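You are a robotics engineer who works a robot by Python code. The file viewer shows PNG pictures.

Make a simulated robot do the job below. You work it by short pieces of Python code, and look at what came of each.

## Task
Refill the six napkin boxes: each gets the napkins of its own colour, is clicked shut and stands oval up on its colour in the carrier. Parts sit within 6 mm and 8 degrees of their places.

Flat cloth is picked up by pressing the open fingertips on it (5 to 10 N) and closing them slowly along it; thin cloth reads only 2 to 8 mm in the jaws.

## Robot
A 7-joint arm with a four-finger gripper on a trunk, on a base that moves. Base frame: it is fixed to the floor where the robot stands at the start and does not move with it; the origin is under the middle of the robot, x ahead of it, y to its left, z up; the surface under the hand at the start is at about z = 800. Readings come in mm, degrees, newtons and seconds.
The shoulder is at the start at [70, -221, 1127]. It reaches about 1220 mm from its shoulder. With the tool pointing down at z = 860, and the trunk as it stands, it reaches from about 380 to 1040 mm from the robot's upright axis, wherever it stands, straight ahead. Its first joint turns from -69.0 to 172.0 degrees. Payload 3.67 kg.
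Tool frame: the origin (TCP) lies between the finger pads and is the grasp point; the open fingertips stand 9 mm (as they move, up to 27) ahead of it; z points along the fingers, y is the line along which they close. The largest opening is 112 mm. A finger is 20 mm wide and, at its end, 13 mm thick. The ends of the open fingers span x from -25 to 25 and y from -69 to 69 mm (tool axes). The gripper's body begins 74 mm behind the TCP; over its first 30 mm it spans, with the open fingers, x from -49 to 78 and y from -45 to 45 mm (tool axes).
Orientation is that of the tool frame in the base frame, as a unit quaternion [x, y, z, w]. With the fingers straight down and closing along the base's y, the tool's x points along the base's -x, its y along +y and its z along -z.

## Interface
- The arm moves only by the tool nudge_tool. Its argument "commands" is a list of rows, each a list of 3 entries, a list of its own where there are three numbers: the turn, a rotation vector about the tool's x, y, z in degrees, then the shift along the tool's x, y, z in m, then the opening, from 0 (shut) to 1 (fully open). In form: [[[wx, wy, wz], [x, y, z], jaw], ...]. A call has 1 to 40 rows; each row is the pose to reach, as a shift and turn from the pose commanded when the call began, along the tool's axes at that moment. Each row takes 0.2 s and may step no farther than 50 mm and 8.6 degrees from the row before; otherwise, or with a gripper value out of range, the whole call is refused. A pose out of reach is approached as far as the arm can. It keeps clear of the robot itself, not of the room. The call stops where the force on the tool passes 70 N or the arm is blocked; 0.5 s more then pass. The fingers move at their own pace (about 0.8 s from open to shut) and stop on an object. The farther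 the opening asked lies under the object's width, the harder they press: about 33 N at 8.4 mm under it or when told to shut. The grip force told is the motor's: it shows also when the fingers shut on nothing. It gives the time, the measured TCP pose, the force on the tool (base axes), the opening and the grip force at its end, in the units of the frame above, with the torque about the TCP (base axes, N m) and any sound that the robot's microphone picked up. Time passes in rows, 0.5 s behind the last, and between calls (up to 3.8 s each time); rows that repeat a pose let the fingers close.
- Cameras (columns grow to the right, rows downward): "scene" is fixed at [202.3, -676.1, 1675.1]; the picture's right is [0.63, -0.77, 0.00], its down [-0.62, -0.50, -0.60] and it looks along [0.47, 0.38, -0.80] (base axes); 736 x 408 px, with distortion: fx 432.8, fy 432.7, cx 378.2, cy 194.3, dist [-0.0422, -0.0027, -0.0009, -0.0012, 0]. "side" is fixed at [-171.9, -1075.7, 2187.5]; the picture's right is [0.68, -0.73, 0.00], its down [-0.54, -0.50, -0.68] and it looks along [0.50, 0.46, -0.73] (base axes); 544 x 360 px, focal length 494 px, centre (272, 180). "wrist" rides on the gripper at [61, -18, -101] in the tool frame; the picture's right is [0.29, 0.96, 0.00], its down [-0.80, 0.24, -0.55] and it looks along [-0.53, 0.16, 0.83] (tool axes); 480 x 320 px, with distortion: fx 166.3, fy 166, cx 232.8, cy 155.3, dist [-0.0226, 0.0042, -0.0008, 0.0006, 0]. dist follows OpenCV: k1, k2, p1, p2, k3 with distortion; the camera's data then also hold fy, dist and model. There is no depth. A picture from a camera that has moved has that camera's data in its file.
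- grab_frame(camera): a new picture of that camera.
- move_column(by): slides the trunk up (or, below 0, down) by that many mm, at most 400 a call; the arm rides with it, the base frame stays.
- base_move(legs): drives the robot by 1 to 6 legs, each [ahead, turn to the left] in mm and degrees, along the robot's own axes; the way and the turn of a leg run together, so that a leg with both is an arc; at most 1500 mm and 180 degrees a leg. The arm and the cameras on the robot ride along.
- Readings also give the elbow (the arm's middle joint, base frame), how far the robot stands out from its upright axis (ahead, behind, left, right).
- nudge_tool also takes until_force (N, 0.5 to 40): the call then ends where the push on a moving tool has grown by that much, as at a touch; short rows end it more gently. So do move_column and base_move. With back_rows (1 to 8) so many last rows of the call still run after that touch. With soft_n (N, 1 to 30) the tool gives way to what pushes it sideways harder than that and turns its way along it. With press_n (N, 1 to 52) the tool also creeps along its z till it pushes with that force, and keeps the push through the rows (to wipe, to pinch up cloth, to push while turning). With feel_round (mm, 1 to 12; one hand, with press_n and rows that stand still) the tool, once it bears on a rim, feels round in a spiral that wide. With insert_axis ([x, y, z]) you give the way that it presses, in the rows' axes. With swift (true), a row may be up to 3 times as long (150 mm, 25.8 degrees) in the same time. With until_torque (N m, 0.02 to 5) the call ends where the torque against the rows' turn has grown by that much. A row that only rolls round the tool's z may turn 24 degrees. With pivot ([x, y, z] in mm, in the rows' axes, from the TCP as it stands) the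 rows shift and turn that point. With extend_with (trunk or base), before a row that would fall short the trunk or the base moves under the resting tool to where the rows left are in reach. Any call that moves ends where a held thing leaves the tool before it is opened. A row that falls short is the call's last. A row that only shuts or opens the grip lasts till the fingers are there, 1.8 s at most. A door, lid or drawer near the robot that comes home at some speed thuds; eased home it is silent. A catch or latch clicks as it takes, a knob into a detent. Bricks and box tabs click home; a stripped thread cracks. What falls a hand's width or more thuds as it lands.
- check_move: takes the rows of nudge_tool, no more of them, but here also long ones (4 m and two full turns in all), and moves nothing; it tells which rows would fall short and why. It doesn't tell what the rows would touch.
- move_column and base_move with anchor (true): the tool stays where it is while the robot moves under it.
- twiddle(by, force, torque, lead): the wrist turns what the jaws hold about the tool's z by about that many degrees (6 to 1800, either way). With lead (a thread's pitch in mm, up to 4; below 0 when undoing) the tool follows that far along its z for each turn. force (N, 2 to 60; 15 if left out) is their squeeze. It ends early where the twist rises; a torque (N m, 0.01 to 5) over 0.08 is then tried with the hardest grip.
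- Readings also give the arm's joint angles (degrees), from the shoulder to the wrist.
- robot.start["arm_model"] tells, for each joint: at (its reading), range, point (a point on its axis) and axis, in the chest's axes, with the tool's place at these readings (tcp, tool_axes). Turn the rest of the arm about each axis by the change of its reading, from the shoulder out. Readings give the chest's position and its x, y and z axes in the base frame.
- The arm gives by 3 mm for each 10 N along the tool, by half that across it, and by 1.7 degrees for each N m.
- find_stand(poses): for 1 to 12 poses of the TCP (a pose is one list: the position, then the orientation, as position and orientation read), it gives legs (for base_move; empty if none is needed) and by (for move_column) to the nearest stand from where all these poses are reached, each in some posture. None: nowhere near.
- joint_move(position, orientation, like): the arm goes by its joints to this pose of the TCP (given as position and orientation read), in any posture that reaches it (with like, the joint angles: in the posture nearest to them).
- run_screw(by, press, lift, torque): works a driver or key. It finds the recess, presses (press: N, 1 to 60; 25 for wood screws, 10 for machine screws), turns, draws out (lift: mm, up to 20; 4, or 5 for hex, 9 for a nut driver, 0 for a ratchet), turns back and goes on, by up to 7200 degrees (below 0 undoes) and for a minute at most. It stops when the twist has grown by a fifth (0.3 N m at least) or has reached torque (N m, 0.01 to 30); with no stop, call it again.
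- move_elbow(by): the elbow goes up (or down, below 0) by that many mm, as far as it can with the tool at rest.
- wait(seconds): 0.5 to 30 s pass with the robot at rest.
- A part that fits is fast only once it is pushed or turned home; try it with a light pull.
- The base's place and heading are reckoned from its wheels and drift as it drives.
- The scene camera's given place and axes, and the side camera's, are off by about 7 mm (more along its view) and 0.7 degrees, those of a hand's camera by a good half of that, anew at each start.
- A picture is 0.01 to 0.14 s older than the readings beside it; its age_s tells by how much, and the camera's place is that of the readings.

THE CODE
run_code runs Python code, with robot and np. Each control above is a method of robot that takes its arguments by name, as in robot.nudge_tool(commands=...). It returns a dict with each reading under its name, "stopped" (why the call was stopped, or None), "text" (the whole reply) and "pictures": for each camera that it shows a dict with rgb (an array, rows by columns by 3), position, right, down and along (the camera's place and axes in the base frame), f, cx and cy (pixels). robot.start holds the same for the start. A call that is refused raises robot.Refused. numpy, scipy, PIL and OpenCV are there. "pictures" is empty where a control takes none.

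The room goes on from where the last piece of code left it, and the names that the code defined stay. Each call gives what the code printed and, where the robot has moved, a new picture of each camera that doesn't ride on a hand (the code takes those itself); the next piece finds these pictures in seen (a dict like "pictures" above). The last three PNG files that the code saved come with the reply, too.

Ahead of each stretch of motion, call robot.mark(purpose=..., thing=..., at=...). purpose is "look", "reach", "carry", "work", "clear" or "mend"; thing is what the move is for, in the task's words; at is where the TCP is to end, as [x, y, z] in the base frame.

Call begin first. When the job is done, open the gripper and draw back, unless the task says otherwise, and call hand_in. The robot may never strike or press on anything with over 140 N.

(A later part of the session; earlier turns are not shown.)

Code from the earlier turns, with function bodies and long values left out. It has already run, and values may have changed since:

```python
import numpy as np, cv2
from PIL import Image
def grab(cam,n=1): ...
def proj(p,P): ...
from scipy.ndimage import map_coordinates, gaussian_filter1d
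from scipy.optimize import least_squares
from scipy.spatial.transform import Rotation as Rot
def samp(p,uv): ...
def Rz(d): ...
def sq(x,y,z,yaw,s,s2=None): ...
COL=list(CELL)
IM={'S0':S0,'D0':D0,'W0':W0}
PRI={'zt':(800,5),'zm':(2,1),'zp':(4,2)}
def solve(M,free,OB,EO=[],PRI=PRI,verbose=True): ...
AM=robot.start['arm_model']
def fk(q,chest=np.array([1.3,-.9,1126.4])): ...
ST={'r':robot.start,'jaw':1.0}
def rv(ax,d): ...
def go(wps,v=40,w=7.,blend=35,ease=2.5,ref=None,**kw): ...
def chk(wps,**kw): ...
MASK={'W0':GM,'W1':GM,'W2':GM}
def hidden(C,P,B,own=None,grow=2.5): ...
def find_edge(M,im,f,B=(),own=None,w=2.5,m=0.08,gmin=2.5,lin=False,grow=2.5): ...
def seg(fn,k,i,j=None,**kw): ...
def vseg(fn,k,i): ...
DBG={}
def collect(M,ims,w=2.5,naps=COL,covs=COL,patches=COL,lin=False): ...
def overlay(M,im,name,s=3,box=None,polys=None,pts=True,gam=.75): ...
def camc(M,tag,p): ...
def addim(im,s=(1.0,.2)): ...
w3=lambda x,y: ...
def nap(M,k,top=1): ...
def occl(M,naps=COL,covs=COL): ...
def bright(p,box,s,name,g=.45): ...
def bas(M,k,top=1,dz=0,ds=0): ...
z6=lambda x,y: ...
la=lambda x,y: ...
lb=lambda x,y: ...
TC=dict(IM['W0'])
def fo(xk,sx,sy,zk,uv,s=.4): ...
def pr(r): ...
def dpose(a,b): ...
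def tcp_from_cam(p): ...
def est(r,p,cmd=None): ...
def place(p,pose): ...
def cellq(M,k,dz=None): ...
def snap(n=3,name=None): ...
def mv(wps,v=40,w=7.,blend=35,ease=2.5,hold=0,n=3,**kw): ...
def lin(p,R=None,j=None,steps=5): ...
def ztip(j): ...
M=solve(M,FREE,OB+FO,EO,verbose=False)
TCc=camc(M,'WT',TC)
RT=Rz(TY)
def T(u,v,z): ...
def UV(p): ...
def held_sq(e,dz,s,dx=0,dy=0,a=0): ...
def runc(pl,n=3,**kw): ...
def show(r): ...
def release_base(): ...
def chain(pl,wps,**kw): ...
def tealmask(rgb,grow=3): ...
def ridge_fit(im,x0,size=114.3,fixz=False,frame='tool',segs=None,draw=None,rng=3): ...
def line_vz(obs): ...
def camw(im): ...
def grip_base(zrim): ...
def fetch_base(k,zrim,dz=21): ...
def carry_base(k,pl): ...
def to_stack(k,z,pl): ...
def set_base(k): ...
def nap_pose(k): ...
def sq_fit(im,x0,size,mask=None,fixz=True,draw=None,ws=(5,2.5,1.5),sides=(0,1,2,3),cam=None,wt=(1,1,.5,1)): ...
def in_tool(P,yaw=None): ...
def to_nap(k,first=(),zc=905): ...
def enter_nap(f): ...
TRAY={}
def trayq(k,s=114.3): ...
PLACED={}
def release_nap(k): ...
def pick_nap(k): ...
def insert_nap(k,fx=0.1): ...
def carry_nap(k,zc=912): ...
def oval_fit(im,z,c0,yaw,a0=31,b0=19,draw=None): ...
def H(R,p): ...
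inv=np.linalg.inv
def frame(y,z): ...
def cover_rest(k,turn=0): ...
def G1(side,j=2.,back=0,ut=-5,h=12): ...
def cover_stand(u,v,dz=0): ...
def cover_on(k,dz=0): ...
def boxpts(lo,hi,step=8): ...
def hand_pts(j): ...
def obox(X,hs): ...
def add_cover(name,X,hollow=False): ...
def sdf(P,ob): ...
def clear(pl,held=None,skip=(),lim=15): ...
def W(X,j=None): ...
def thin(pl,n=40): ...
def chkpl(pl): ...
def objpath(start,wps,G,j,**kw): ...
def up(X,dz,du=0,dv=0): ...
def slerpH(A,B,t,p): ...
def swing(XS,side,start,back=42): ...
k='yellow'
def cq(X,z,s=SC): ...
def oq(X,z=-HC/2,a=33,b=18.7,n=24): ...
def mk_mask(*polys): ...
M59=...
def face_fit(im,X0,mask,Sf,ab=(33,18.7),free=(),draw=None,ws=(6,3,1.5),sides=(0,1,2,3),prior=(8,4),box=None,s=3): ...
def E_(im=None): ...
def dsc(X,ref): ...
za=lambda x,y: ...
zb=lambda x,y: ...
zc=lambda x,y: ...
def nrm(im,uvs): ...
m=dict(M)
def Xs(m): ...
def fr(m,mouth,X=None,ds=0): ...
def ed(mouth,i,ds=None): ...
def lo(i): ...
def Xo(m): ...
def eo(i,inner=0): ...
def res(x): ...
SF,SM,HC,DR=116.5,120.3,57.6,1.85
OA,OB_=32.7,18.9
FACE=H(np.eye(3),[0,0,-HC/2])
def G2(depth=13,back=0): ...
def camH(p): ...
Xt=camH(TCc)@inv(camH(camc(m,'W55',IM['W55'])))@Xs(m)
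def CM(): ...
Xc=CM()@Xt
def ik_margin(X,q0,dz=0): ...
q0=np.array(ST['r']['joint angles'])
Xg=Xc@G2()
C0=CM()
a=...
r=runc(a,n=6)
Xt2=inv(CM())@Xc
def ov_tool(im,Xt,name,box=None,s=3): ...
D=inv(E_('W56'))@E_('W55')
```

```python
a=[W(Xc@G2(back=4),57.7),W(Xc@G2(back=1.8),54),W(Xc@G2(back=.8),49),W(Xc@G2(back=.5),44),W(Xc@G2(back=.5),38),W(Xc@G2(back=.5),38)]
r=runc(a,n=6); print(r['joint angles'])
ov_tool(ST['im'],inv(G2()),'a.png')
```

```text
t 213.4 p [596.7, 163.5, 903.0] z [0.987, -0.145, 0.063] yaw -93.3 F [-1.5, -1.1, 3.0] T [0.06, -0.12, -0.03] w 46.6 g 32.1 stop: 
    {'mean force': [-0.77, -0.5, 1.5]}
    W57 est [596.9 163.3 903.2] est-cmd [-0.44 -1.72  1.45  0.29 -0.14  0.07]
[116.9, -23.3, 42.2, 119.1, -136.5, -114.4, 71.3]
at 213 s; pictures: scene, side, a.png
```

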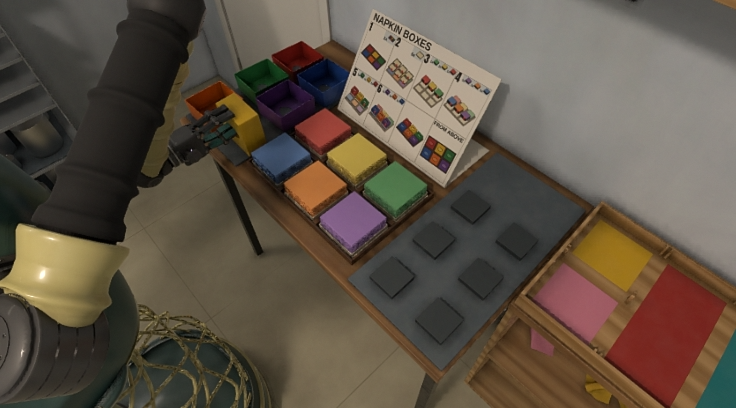

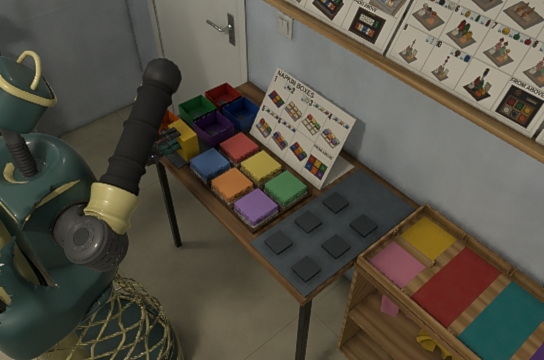

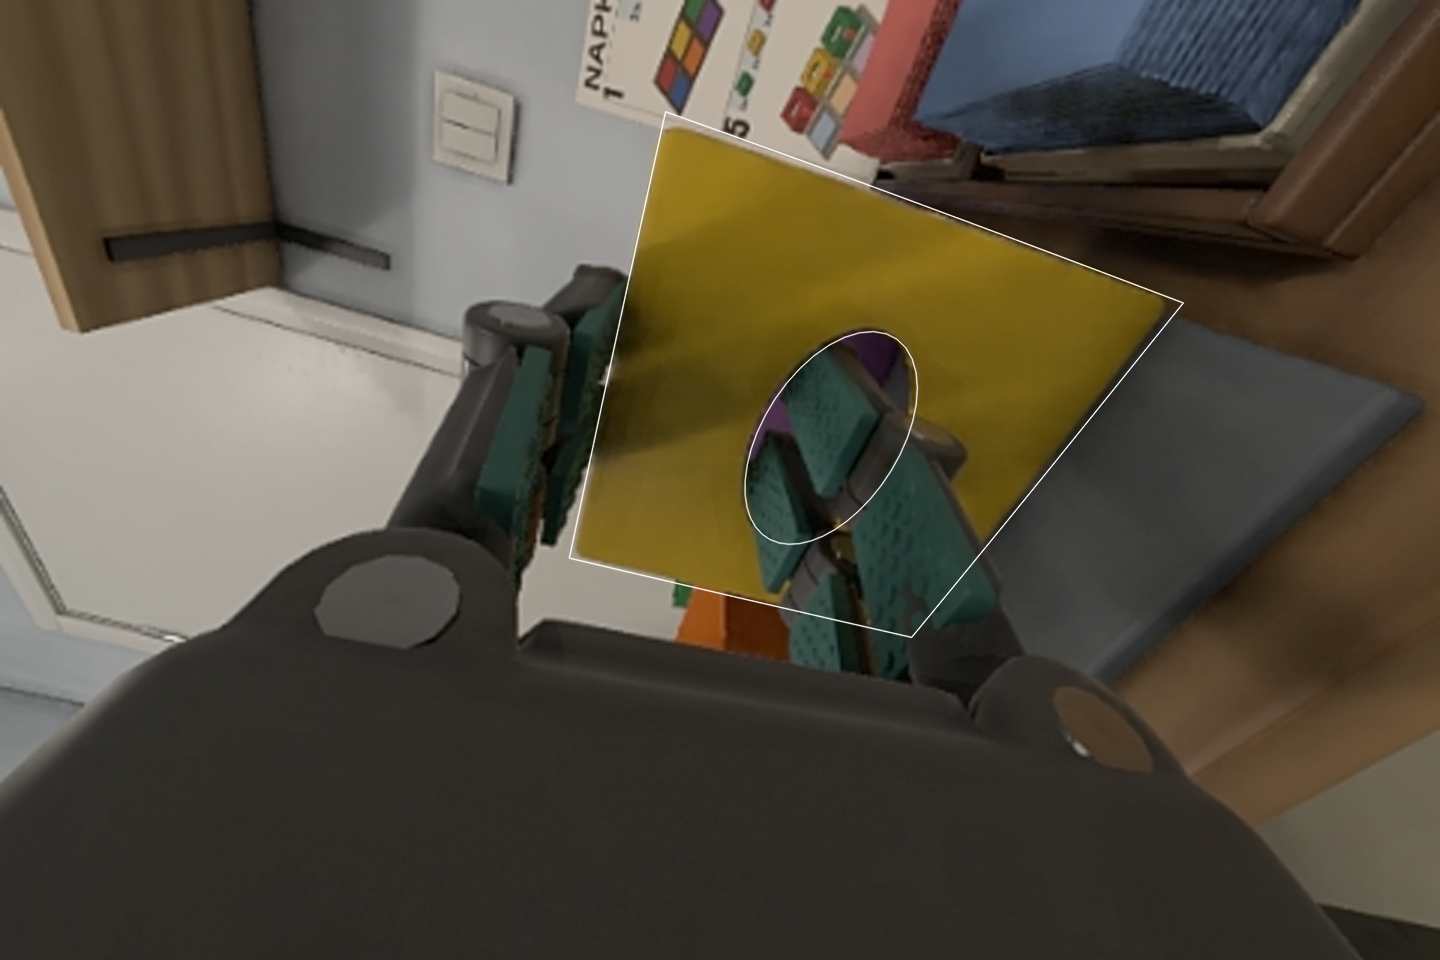

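```python
def napw(k):
    p,R=PLACED[k]; d=R@[0,1,0]; return np.r_[p[:2],np.degrees(np.arctan2(-d[0],d[1]))]
for c_ in COL: print(c_,napw(c_).round(1),TRAY[c_].round(1))
def cover_on(k,dz=0):
    t=(napw(k)+TRAY[k][[0,1,3]])/2; R=Rz(t[2]); return H(frame(R[:,1],[0,0,-1]),[t[0],t[1],808.5+HC/2+dz])
def carry_cover(k,G):
    Xa=CM()@inv(G); XE=cover_on(k,54); pa=Xa[:3,3]; pe=XE[:3,3]; d=pe-pa; d[2]=0; L=np.linalg.norm(d); d/=L
    mid=pa+d*min(150,L*.55); mid[2]=962
    wp=[slerpH(Xa,XE,.03,pa+[0,0,25]),slerpH(Xa,XE,.3,pa+d*8+[0,0,85]),slerpH(Xa,XE,.8,mid),H(XE[:3,:3],pe-d*12+[0,0,38]),XE]
    return objpath(Xa,wp,G,38,v=38,w=7.5,blend=25,ease=3)
add_cover('c_'+k,None)
d=carry_cover(k,G2()); print(len(d),clear(d,inv(G2())),chkpl(d))
```

```text
red [784.4  -0.   -5.8] [783.1  -0.6 819.8  -6.2]
yellow [ 768.9 -139.5   -6.8] [ 766.3 -138.8  818.9   -6.7]
green [ 752.3 -278.9   -6.1] [ 752.8 -279.   819.9   -6.4]
blue [645.   14.2  -6.2] [644.6  15.4 819.9  -6.3]
orange [ 628.6 -125.9   -6.3] [ 628.  -125.2  819.4   -6.3]
purple [ 613.7 -263.5   -5.9] [ 613.9 -262.9  819.4   -6.6]
19 {('cover', 'table'): (11.4, 0.0), ('cover', 'carrier'): (11.2, 0.0), ('cover', 'box_yellow'): (12.6, 18.0)} every row is in reach
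at 213 s; pictures: scene, side
```

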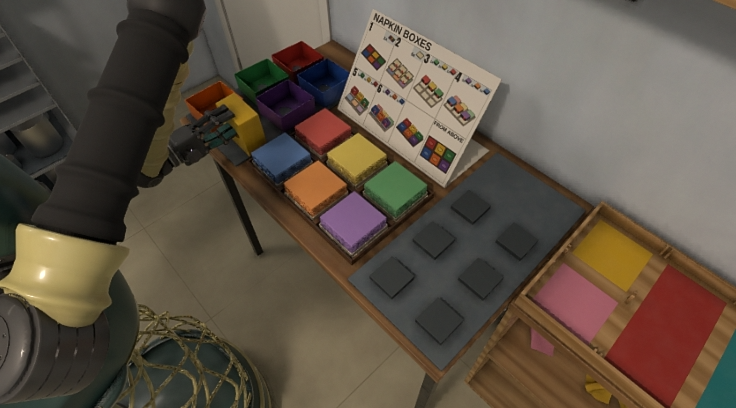

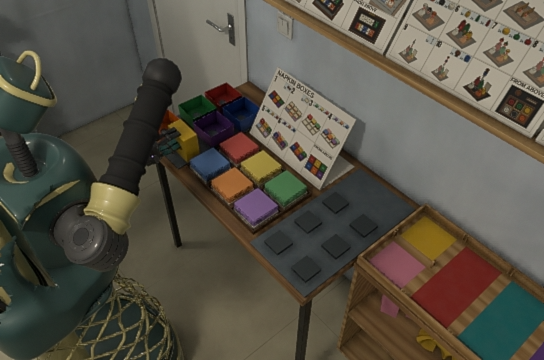

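```python
robot.mark(purpose='carry',thing='yellow box',at=(cover_on(k)@G2())[:3,3].tolist())
r=runc(d,n=8); print(r['joint angles'],r['elbow'])
def napq(k,z=849.5,s=110): t=napw(k); return sq(t[0],t[1],z,t[2],s)
Xh=E_()@inv(G2())
overlay(M,ST['im'],'a.png',3,None,[napq(c_) for c_ in COL]+[trayq(c_) for c_ in COL]+[cq(Xh,-HC/2,114.5)],pts=False)
IM['S10']=grab('scene',10); IM['D10']=grab('side',10)
overlay(M,'S10','b.png',9,(290,85,440,235),[napq(c_) for c_ in COL]+[cq(Xh,-HC/2,SF),cq(Xh,HC/2,SM)],pts=False)
```

```text
t 217.7 p [802.3, -143.5, 932.0] z [0.034, -0.005, -0.999] yaw 83.4 F [0.1, 0.0, -0.5] T [-0.01, -0.03, 0.0] w 46.2 g 31.8 stop: 
    W58 est [ 802.5 -143.4  931.8] est-cmd [ 0.26 -0.22 -0.46 -0.11 -0.12  0.05]
[113.2, 34.4, 59.9, 95.2, -73.6, -71.9, -29.8] [487.9, -489.4, 1284.1]
at 218 s; pictures: scene, side, a.png, b.png
```

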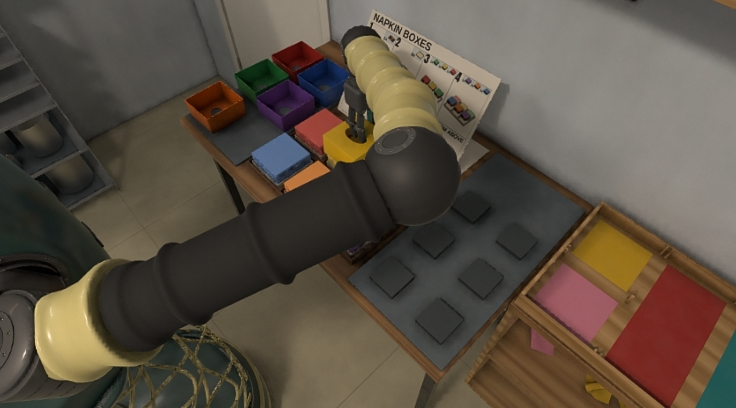

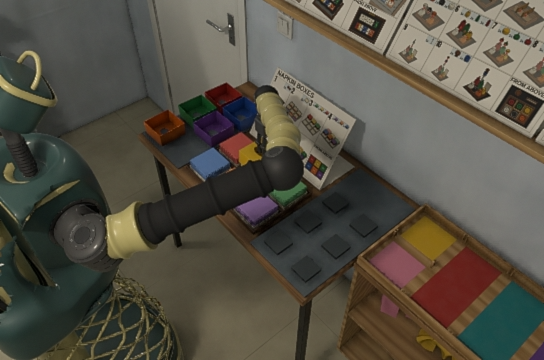

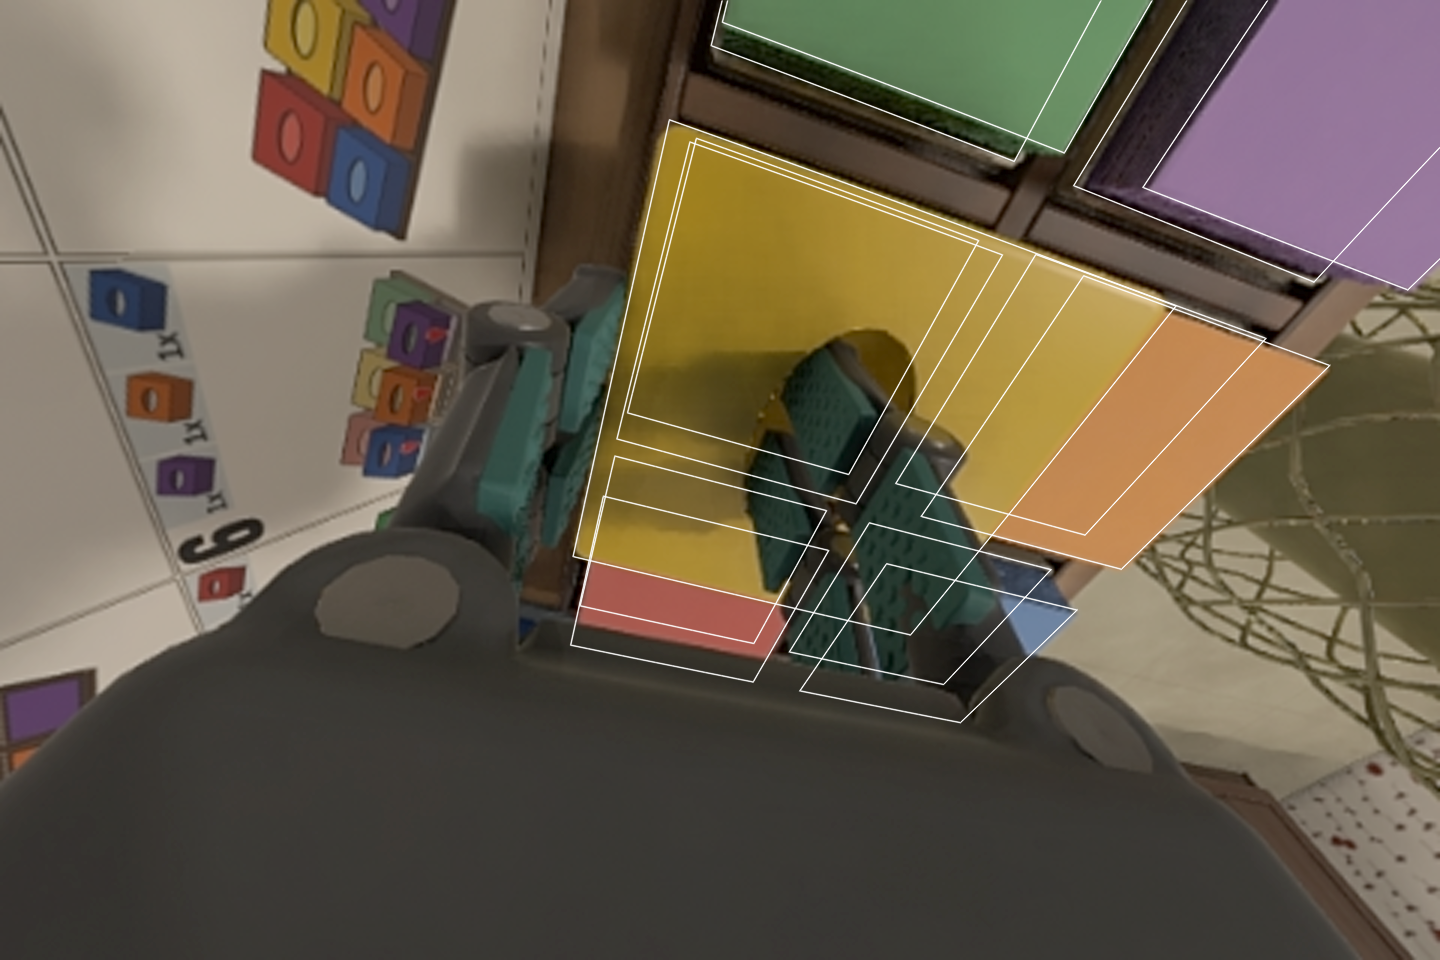

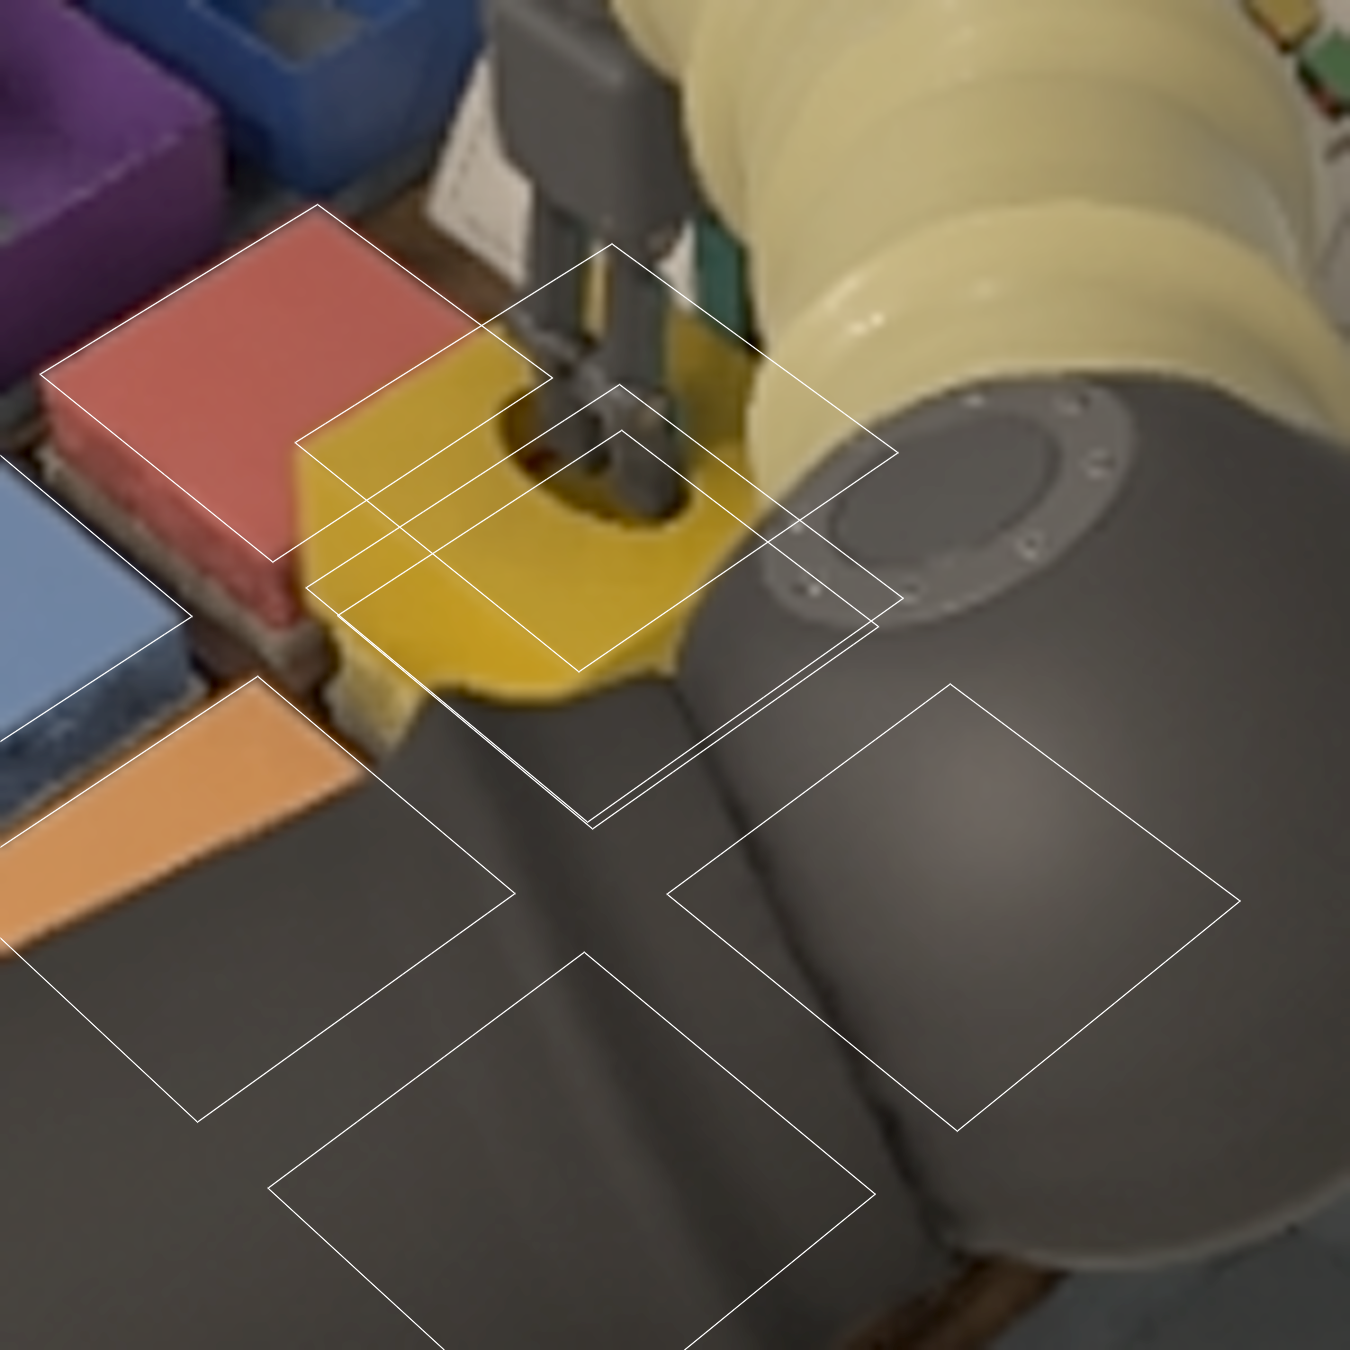

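```python
M46=mk_mask([(385,530),(460,375),(462,310),(540,295),(578,262),(632,272),(628,350),(575,540),(520,590)],[(778,390),(835,335),(870,365),(905,412),(968,440),(968,475),(1030,660),(930,690),(788,660),(782,600),(760,592),(742,490),(762,428),(790,428)])
def face_fit(im,X0,mask,r=3.5,Sf=116.5,free=(),draw=None,ws=(4,2.5,1.5),prior=(8,3),box=None,s=3,wov=.5):
    """X0: pose of the oval face in the tool frame; edges rounded by r"""
    cam=dict(TCc); cam['rgb']=IM[im]['rgb']; th=np.linspace(0,2*np.pi,80,endpoint=False); tt=np.linspace(-.42,.42,40)
    x=np.r_[np.zeros(6),r]; idx=list(range(6))+([6] if free else [])
    def pose(x): return X0@H(Rot.from_rotvec(np.radians(x[3:6])).as_matrix(),x[:3])
    def curves(x):
        X=pose(x); C=[]; o=(inv(X)@np.r_[cam['position'],1])[:3]; r=x[6]
        for n in np.array([[-1,0,0],[0,1,0],[1,0,0],[0,-1,0.]]):
            e=np.cross([0,0,1],n); ax=n*(Sf/2+r*.03-r)+[0,0,r]; d=ax-o; d-=e*(d@e); L=np.linalg.norm(d); d/=L
            w=n-d*(n@d); w/=np.linalg.norm(w); pt=ax+r*(w*np.sqrt(1-(r/L)**2)-d*r/L)
            C.append(pt+tt[:,None]*Sf*e)
        C.append(np.c_[OB_*np.cos(th),OA*np.sin(th),0*th+1])
        return [proj(cam,c@X[:3,:3].T+X[:3,3]) for c in C]
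    for w in ws:
        E=[];N=[];K=[]
        for ci,uv in enumerate(curves(x)):
            d=np.gradient(uv,axis=0); d/=np.linalg.norm(d,axis=1)[:,None]; nn=np.c_[-d[:,1],d[:,0]]
            ss=np.arange(-w-2,w+2.01,.1); v=samp(cam,uv[:,None]+ss[None,:,None]*nn[:,None])
            vv=np.log(v+15)*60; g=np.linalg.norm(gaussian_filter1d(vv,6,axis=1,order=1),axis=2)*10; g[:,np.abs(ss)>w]=0
            kk=g.argmax(1); e=uv+ss[kk][:,None]*nn; ii=np.clip(e.round().astype(int),0,[479,319]); i2=np.clip(uv.round().astype(int),0,[479,319])
            ok=(mask[ii[:,1],ii[:,0]]==0)&(mask[i2[:,1],i2[:,0]]==0)&(g.max(1)>3)&(np.abs(ss[kk])<w-.15)&(uv[:,0]>3)&(uv[:,0]<476)&(uv[:,1]>3)
            E.append(e);N.append(nn);K.append(ok)
        def res(y):
            z=x.copy(); z[idx]=y
            r=[(((uv-e)*n).sum(1))[ok]/.5*wt for uv,e,n,ok,wt in zip(curves(z),E,N,K,[1,1,1,1,wov])]
            return np.concatenate(r+[z[:3]/prior[0],z[3:6]/prior[1]])
        o=least_squares(res,x[idx],loss='soft_l1'); x[idx]=o.x
    X=pose(x)
    if draw:
        box=box or (0,0,480,320)
        im_=cv2.resize(cam['rgb'][box[1]:box[3],box[0]:box[2]],None,fx=s,fy=s,interpolation=cv2.INTER_CUBIC); im_=(255*(im_/255.)**.75).astype(np.uint8)
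        Tf=lambda uv:(uv-box[:2]+.5)*s-.5
        for uv,e,ok in zip(curves(x),E,K):
            cv2.polylines(im_,[(Tf(uv)*16).astype(np.int32)],False,(255,255,255),1,cv2.LINE_AA,4)
            for u in Tf(e[ok]): cv2.circle(im_,tuple(u.round().astype(int)),1,(0,255,255),-1)
        Image.fromarray(im_).save(draw)
    return X,x[6].round(1),np.sqrt(np.mean(o.fun**2)).round(2),[int(k.sum()) for k in K]
Fn=inv(G2())@FACE
for rr in (2,3,4):
  for im in ('W57','W58'):
    F,_,rms,cnt=face_fit(im,Fn,M46,rr,draw='a.png' if rr==3 else None,box=(180,20,400,220),s=6); print(rr,im,dsc(F,Fn),rms,cnt)
def world_fix(im,naps,mask,occ=(),draw=None):
    """camera correction from the napkin tops around"""
    MASK[im]=mask; m=dict(M); B=list(occ)
    for c_ in COL: t=napw(c_); B.append((np.array([t[0],t[1],829.5]),t[2],np.array([55,55,20.]),c_))
    for w in (3,1.5):
        E=[];DBG[im]=[]
        for c_ in naps:
            q=napq(c_); C=camc(m,im,IM[im])['position']
            for i in range(4):
                mid=(q[i]+q[(i+1)%4])/2; facing=(mid-q.mean(0))@(C-mid)>0
                f=(lambda m,c_=c_,i=i:napq(c_)[[i,(i+1)%4]])
                r=find_edge(m,im,f,B,c_,w=w)
                if r: E.append((im,f,r[0],1.2 if facing else .7)); DBG[im].append(r[1])
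        P=dict(PRI); P.update({f'{im}_{i}':(0,1. if i<3 else .1) for i in range(6)})
        m=solve(m,[f'{im}_{i}' for i in range(6)],[],E,PRI=P,verbose=False)
    if draw: overlay(m,im,draw,3,None,[napq(c_) for c_ in naps])
    return camH(camc(m,im,IM[im]))@inv(camH(TCc))
def occ_cover(X,name='held'):
    d=X[:3,:3]@[0,1,0]; return (X[:3,3],np.degrees(np.arctan2(-d[0],d[1])),np.array([60,60,29.]),name)
Ew=world_fix('W58',['green','purple','orange','red','blue'],M46,[occ_cover(Xh)],'b.png'); print('world fix',dpose((Ew[:3,3],Ew[:3,:3]),ST['est']))
```

```text
2 W57 ([0.1, 0.6, 1.7], [-0.78, 1.05, -0.65]) 0.63 [8, 20, 24, 40, 20]
2 W58 ([-0.1, 0.3, 0.8], [-0.15, 0.39, -0.51]) 0.4 [8, 20, 23, 40, 21]
3 W57 ([0.0, 0.6, 1.2], [-0.9, 1.22, -0.65]) 0.64 [8, 20, 24, 40, 19]
3 W58 ([-0.1, 0.3, 0.3], [-0.22, 0.48, -0.5]) 0.39 [8, 20, 24, 40, 20]
4 W57 ([0.0, 0.6, 0.6], [-0.9, 1.24, -0.67]) 0.67 [8, 20, 24, 40, 18]
4 W58 ([-0.1, 0.3, -0.3], [-0.27, 0.62, -0.51]) 0.44 [8, 20, 24, 40, 20]
world fix [-0.22 -0.91 -0.84 -0.05 -0.05 -0.03]
at 218 s; pictures: a.png, b.png
```

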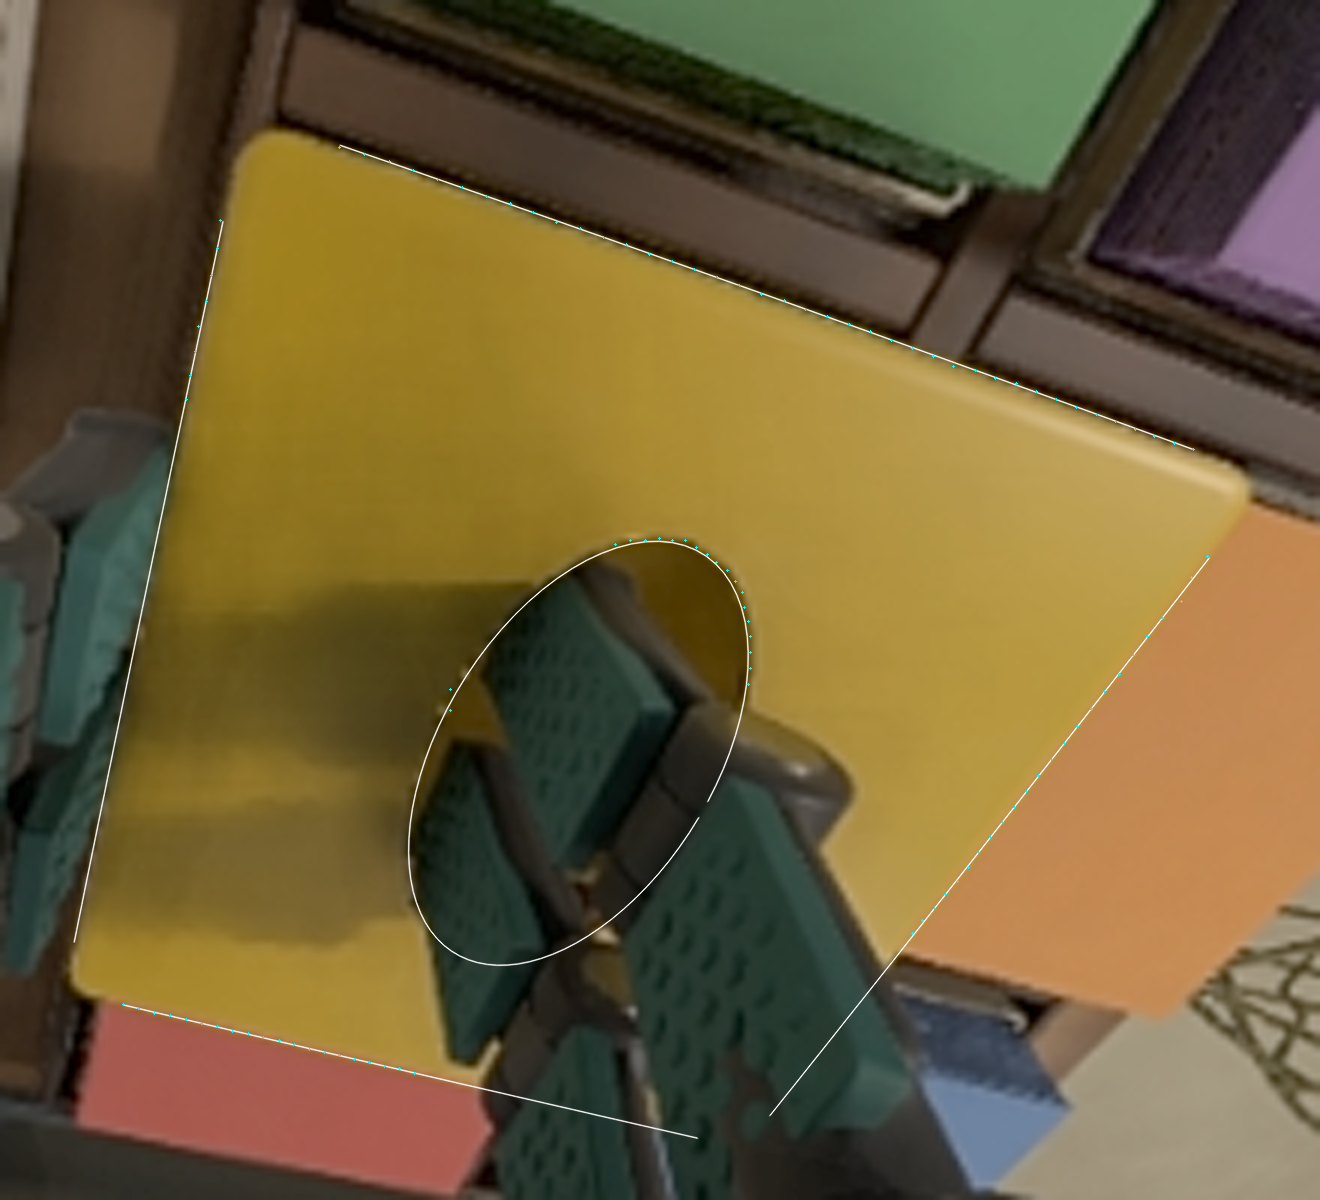

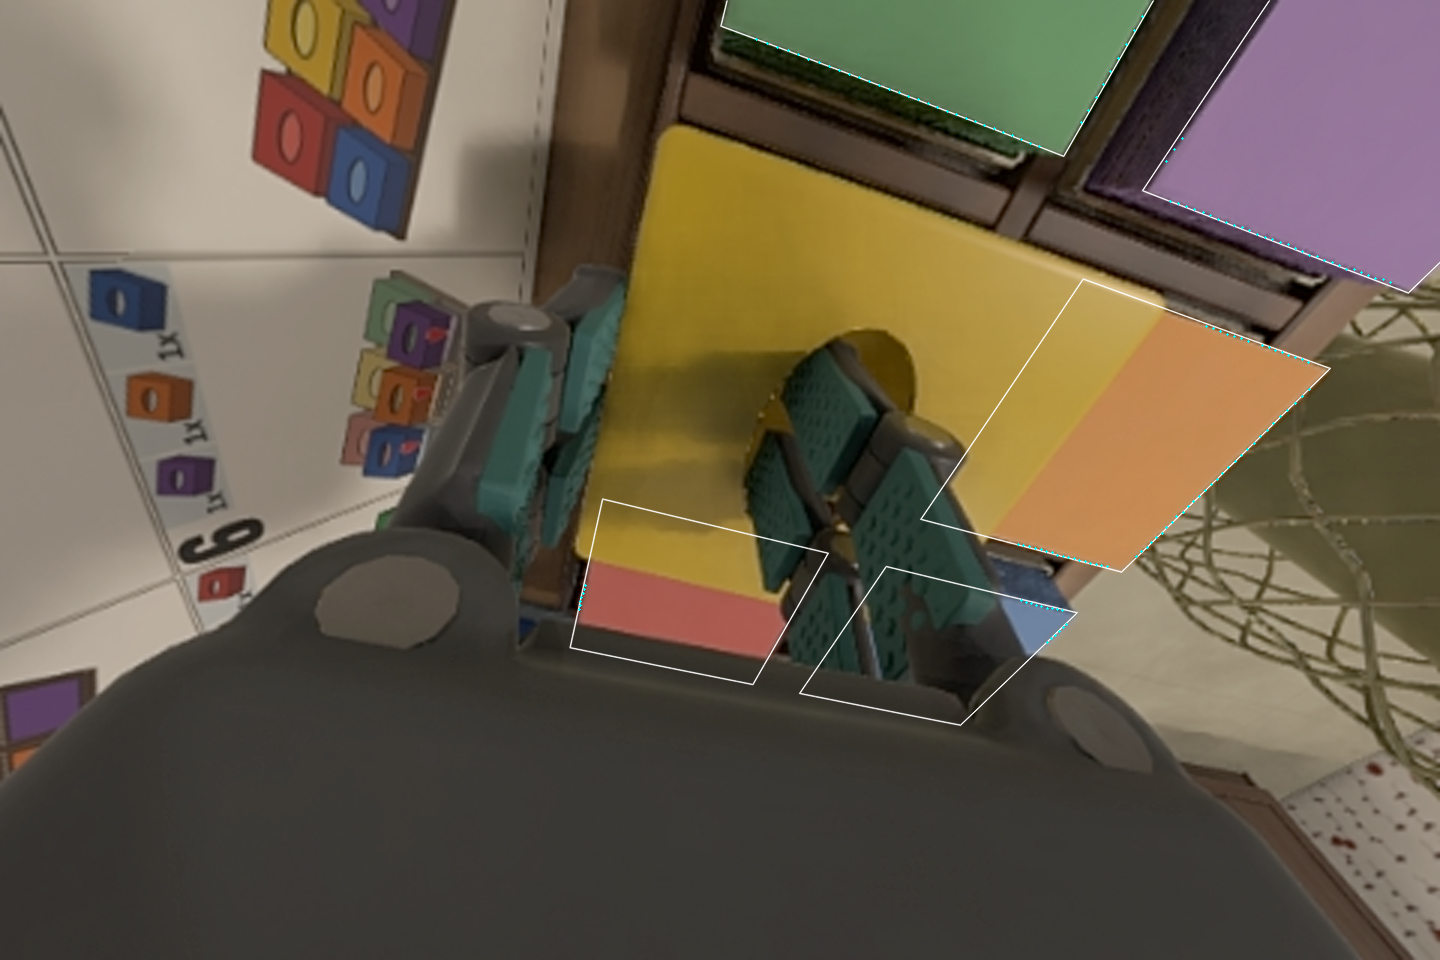

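```python
MOUTH=H(np.eye(3),[0,0,HC/2])
def lower_cover(k,Ew,F,force=5):
    Xin=F@inv(FACE)@MOUTH                     # mouth in the tool frame
    Xr=cover_on(k,819.6-808.5)@MOUTH          # mouth at the rim's top
    print('mouth now, from its place',dsc(Ew@Xin,Xr))
    K=CM()@inv(Ew); e=np.array([1.,-1,0])      # low corner: near, right
    seq=[(0,-37,0),(0,-32,0),(0,-27,0),(.3,-22,.4),(.6,-17,1),(1,-12,1.7),(1.3,-7.5,2.3),(1.4,-4,2.3),(1.4,-1.8,2.3),(.2,-1.5,2.3),(-1,-1.3,2.3),(-1,.6,1.7),(-.9,2.3,1),(-.6,4,.4),(-.3,6,0),(0,8,0),(0,10,0),(0,12,0),(0,14,0)]
    pl=[]
    for o,d_,al in seq:
        Rt=rv(np.cross(e,[0,0,1]),al*2**.5) if al else np.eye(3)
        assert (Rt@e)[2]>=0
        pl.append(W(K@Xr@H(Rt,e*o+[0,0,d_])@inv(Xin),38))
    r=runc(pl,until_force=force); print(r['stopped'])
    print('mouth',dsc(E_()@Xin,Xr))
    return Xin,Xr
F,_,rms,cnt=face_fit('W58',Fn,M46,3)
robot.mark(purpose='carry',thing='yellow box',at=(cover_on(k)@G2())[:3,3].tolist())
Xin,Xr=lower_cover(k,Ew,F)
F2,_,rms,cnt=face_fit(ST['im'],F,M46,3,draw='a.png'); print('in hand',dsc(F2,F),rms)
```

```text
mouth now, from its place ([-0.0, -0.8, -41.2], [-0.08, 0.29, -0.51])
t 220.3 p [796.6, -147.1, 895.8] z [0.073, 0.027, -0.997] yaw 82.6 F [1.0, -0.5, 1.5] T [-0.1, 0.15, -0.01] w 46.2 g 32.0 stop: stopped in row 10: the force on the tool changed by as much as was ask
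    W59 est [ 797.  -147.3  895.7] est-cmd [-0.07 -1.05  0.31 -0.22  0.52  0.11]
stopped in row 10: the force on the tool changed by as much as was asked; the commanded pose now lies on the row's line, as far along as the tool got
mouth ([2.5, -1.5, -4.9], [-2.17, -1.63, -0.08])
in hand ([0.1, -0.1, 0.2], [-0.18, 0.04, 0.0]) 0.37
at 220 s; pictures: scene, side, a.png
```

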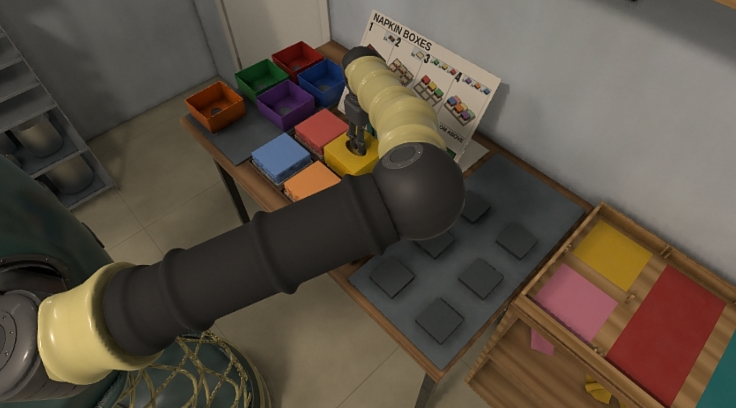

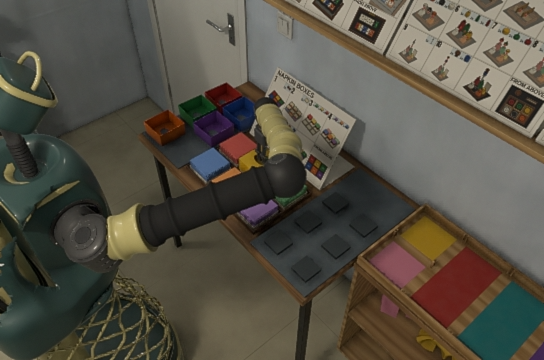

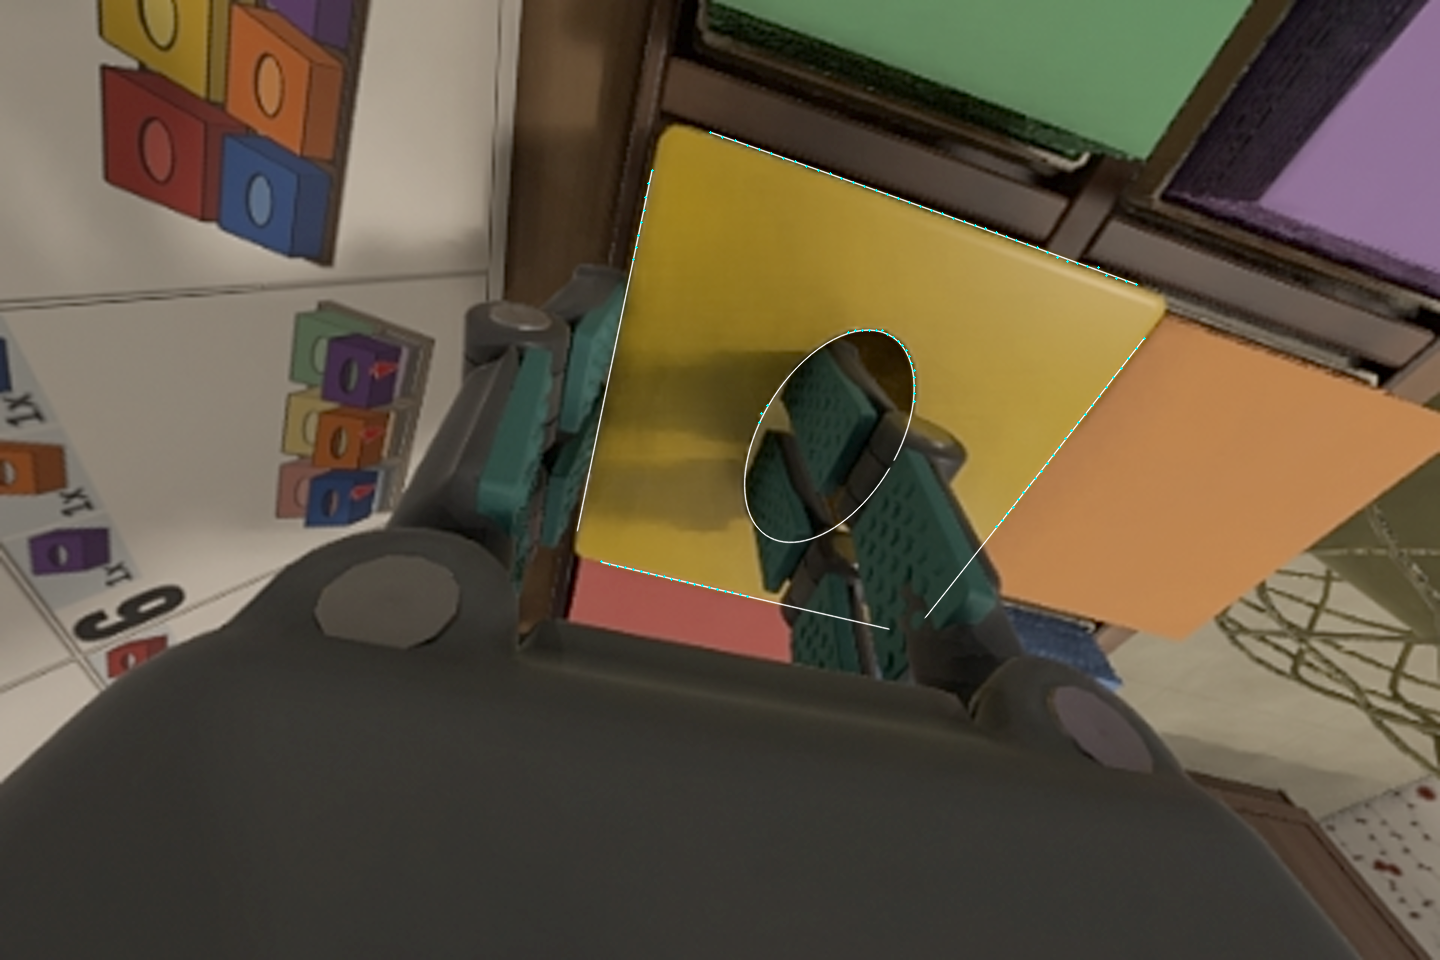

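```python
bright(IM['W33'],(100,0,380,120),5.5,'a.png',.55); bright(IM['W45'],(100,0,380,120),5.5,'b.png',.55)
for im in ('W59',):
    Ew2=world_fix(im,['green','purple','orange','red','blue'],M46,[occ_cover(E_()@Xin@inv(MOUTH))]); print(dpose((Ew2[:3,3],Ew2[:3,:3]),ST['est']),dsc(Ew2@Xin,Xr))
def orthoT(im,z,ur,vr,s,gam=.55,step=5):
    p=camw(im); us=np.arange(ur[1],ur[0],-1/s); vs=np.arange(vr[1],vr[0],-1/s); V,U=np.meshgrid(vs,us)
    uv=proj(p,np.stack([U,V,0*U+z],-1)@RT.T).astype(np.float32); o=cv2.remap(p['rgb'],uv[...,0],uv[...,1],cv2.INTER_CUBIC); o=(255*(o/255.)**gam).astype(np.uint8)
    for u in range(int(np.ceil(ur[0]/step)*step),int(ur[1]),step): r_=int((ur[1]-u)*s); cv2.line(o,(0,r_),(8,r_),(255,255,255),1); cv2.putText(o,str(u),(10,r_+4),0,.35,(255,255,255),1)
    for v in range(int(np.ceil(vr[0]/step)*step),int(vr[1]),step): c_=int((vr[1]-v)*s); cv2.line(o,(c_,0),(c_,8),(255,255,255),1); cv2.putText(o,str(v),(c_-14,20),0,.33,(255,255,255),1)
    return o
ims=[orthoT(im,817,(690,735),(-145,-100),9) for im in ('W1','W2','W12','W15','W21','W33','W41','W45','W59')]
Image.fromarray(np.vstack([np.hstack(ims[i:i+3]) for i in (0,3,6)])).save('c.png')
```

```text
[-0.23 -0.54 -0.32 -0.05 -0.09 -0.06] ([2.5, -2.0, -4.5], [-2.13, -1.72, -0.02])
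at 220 s; pictures: a.png, b.png, c.png
```

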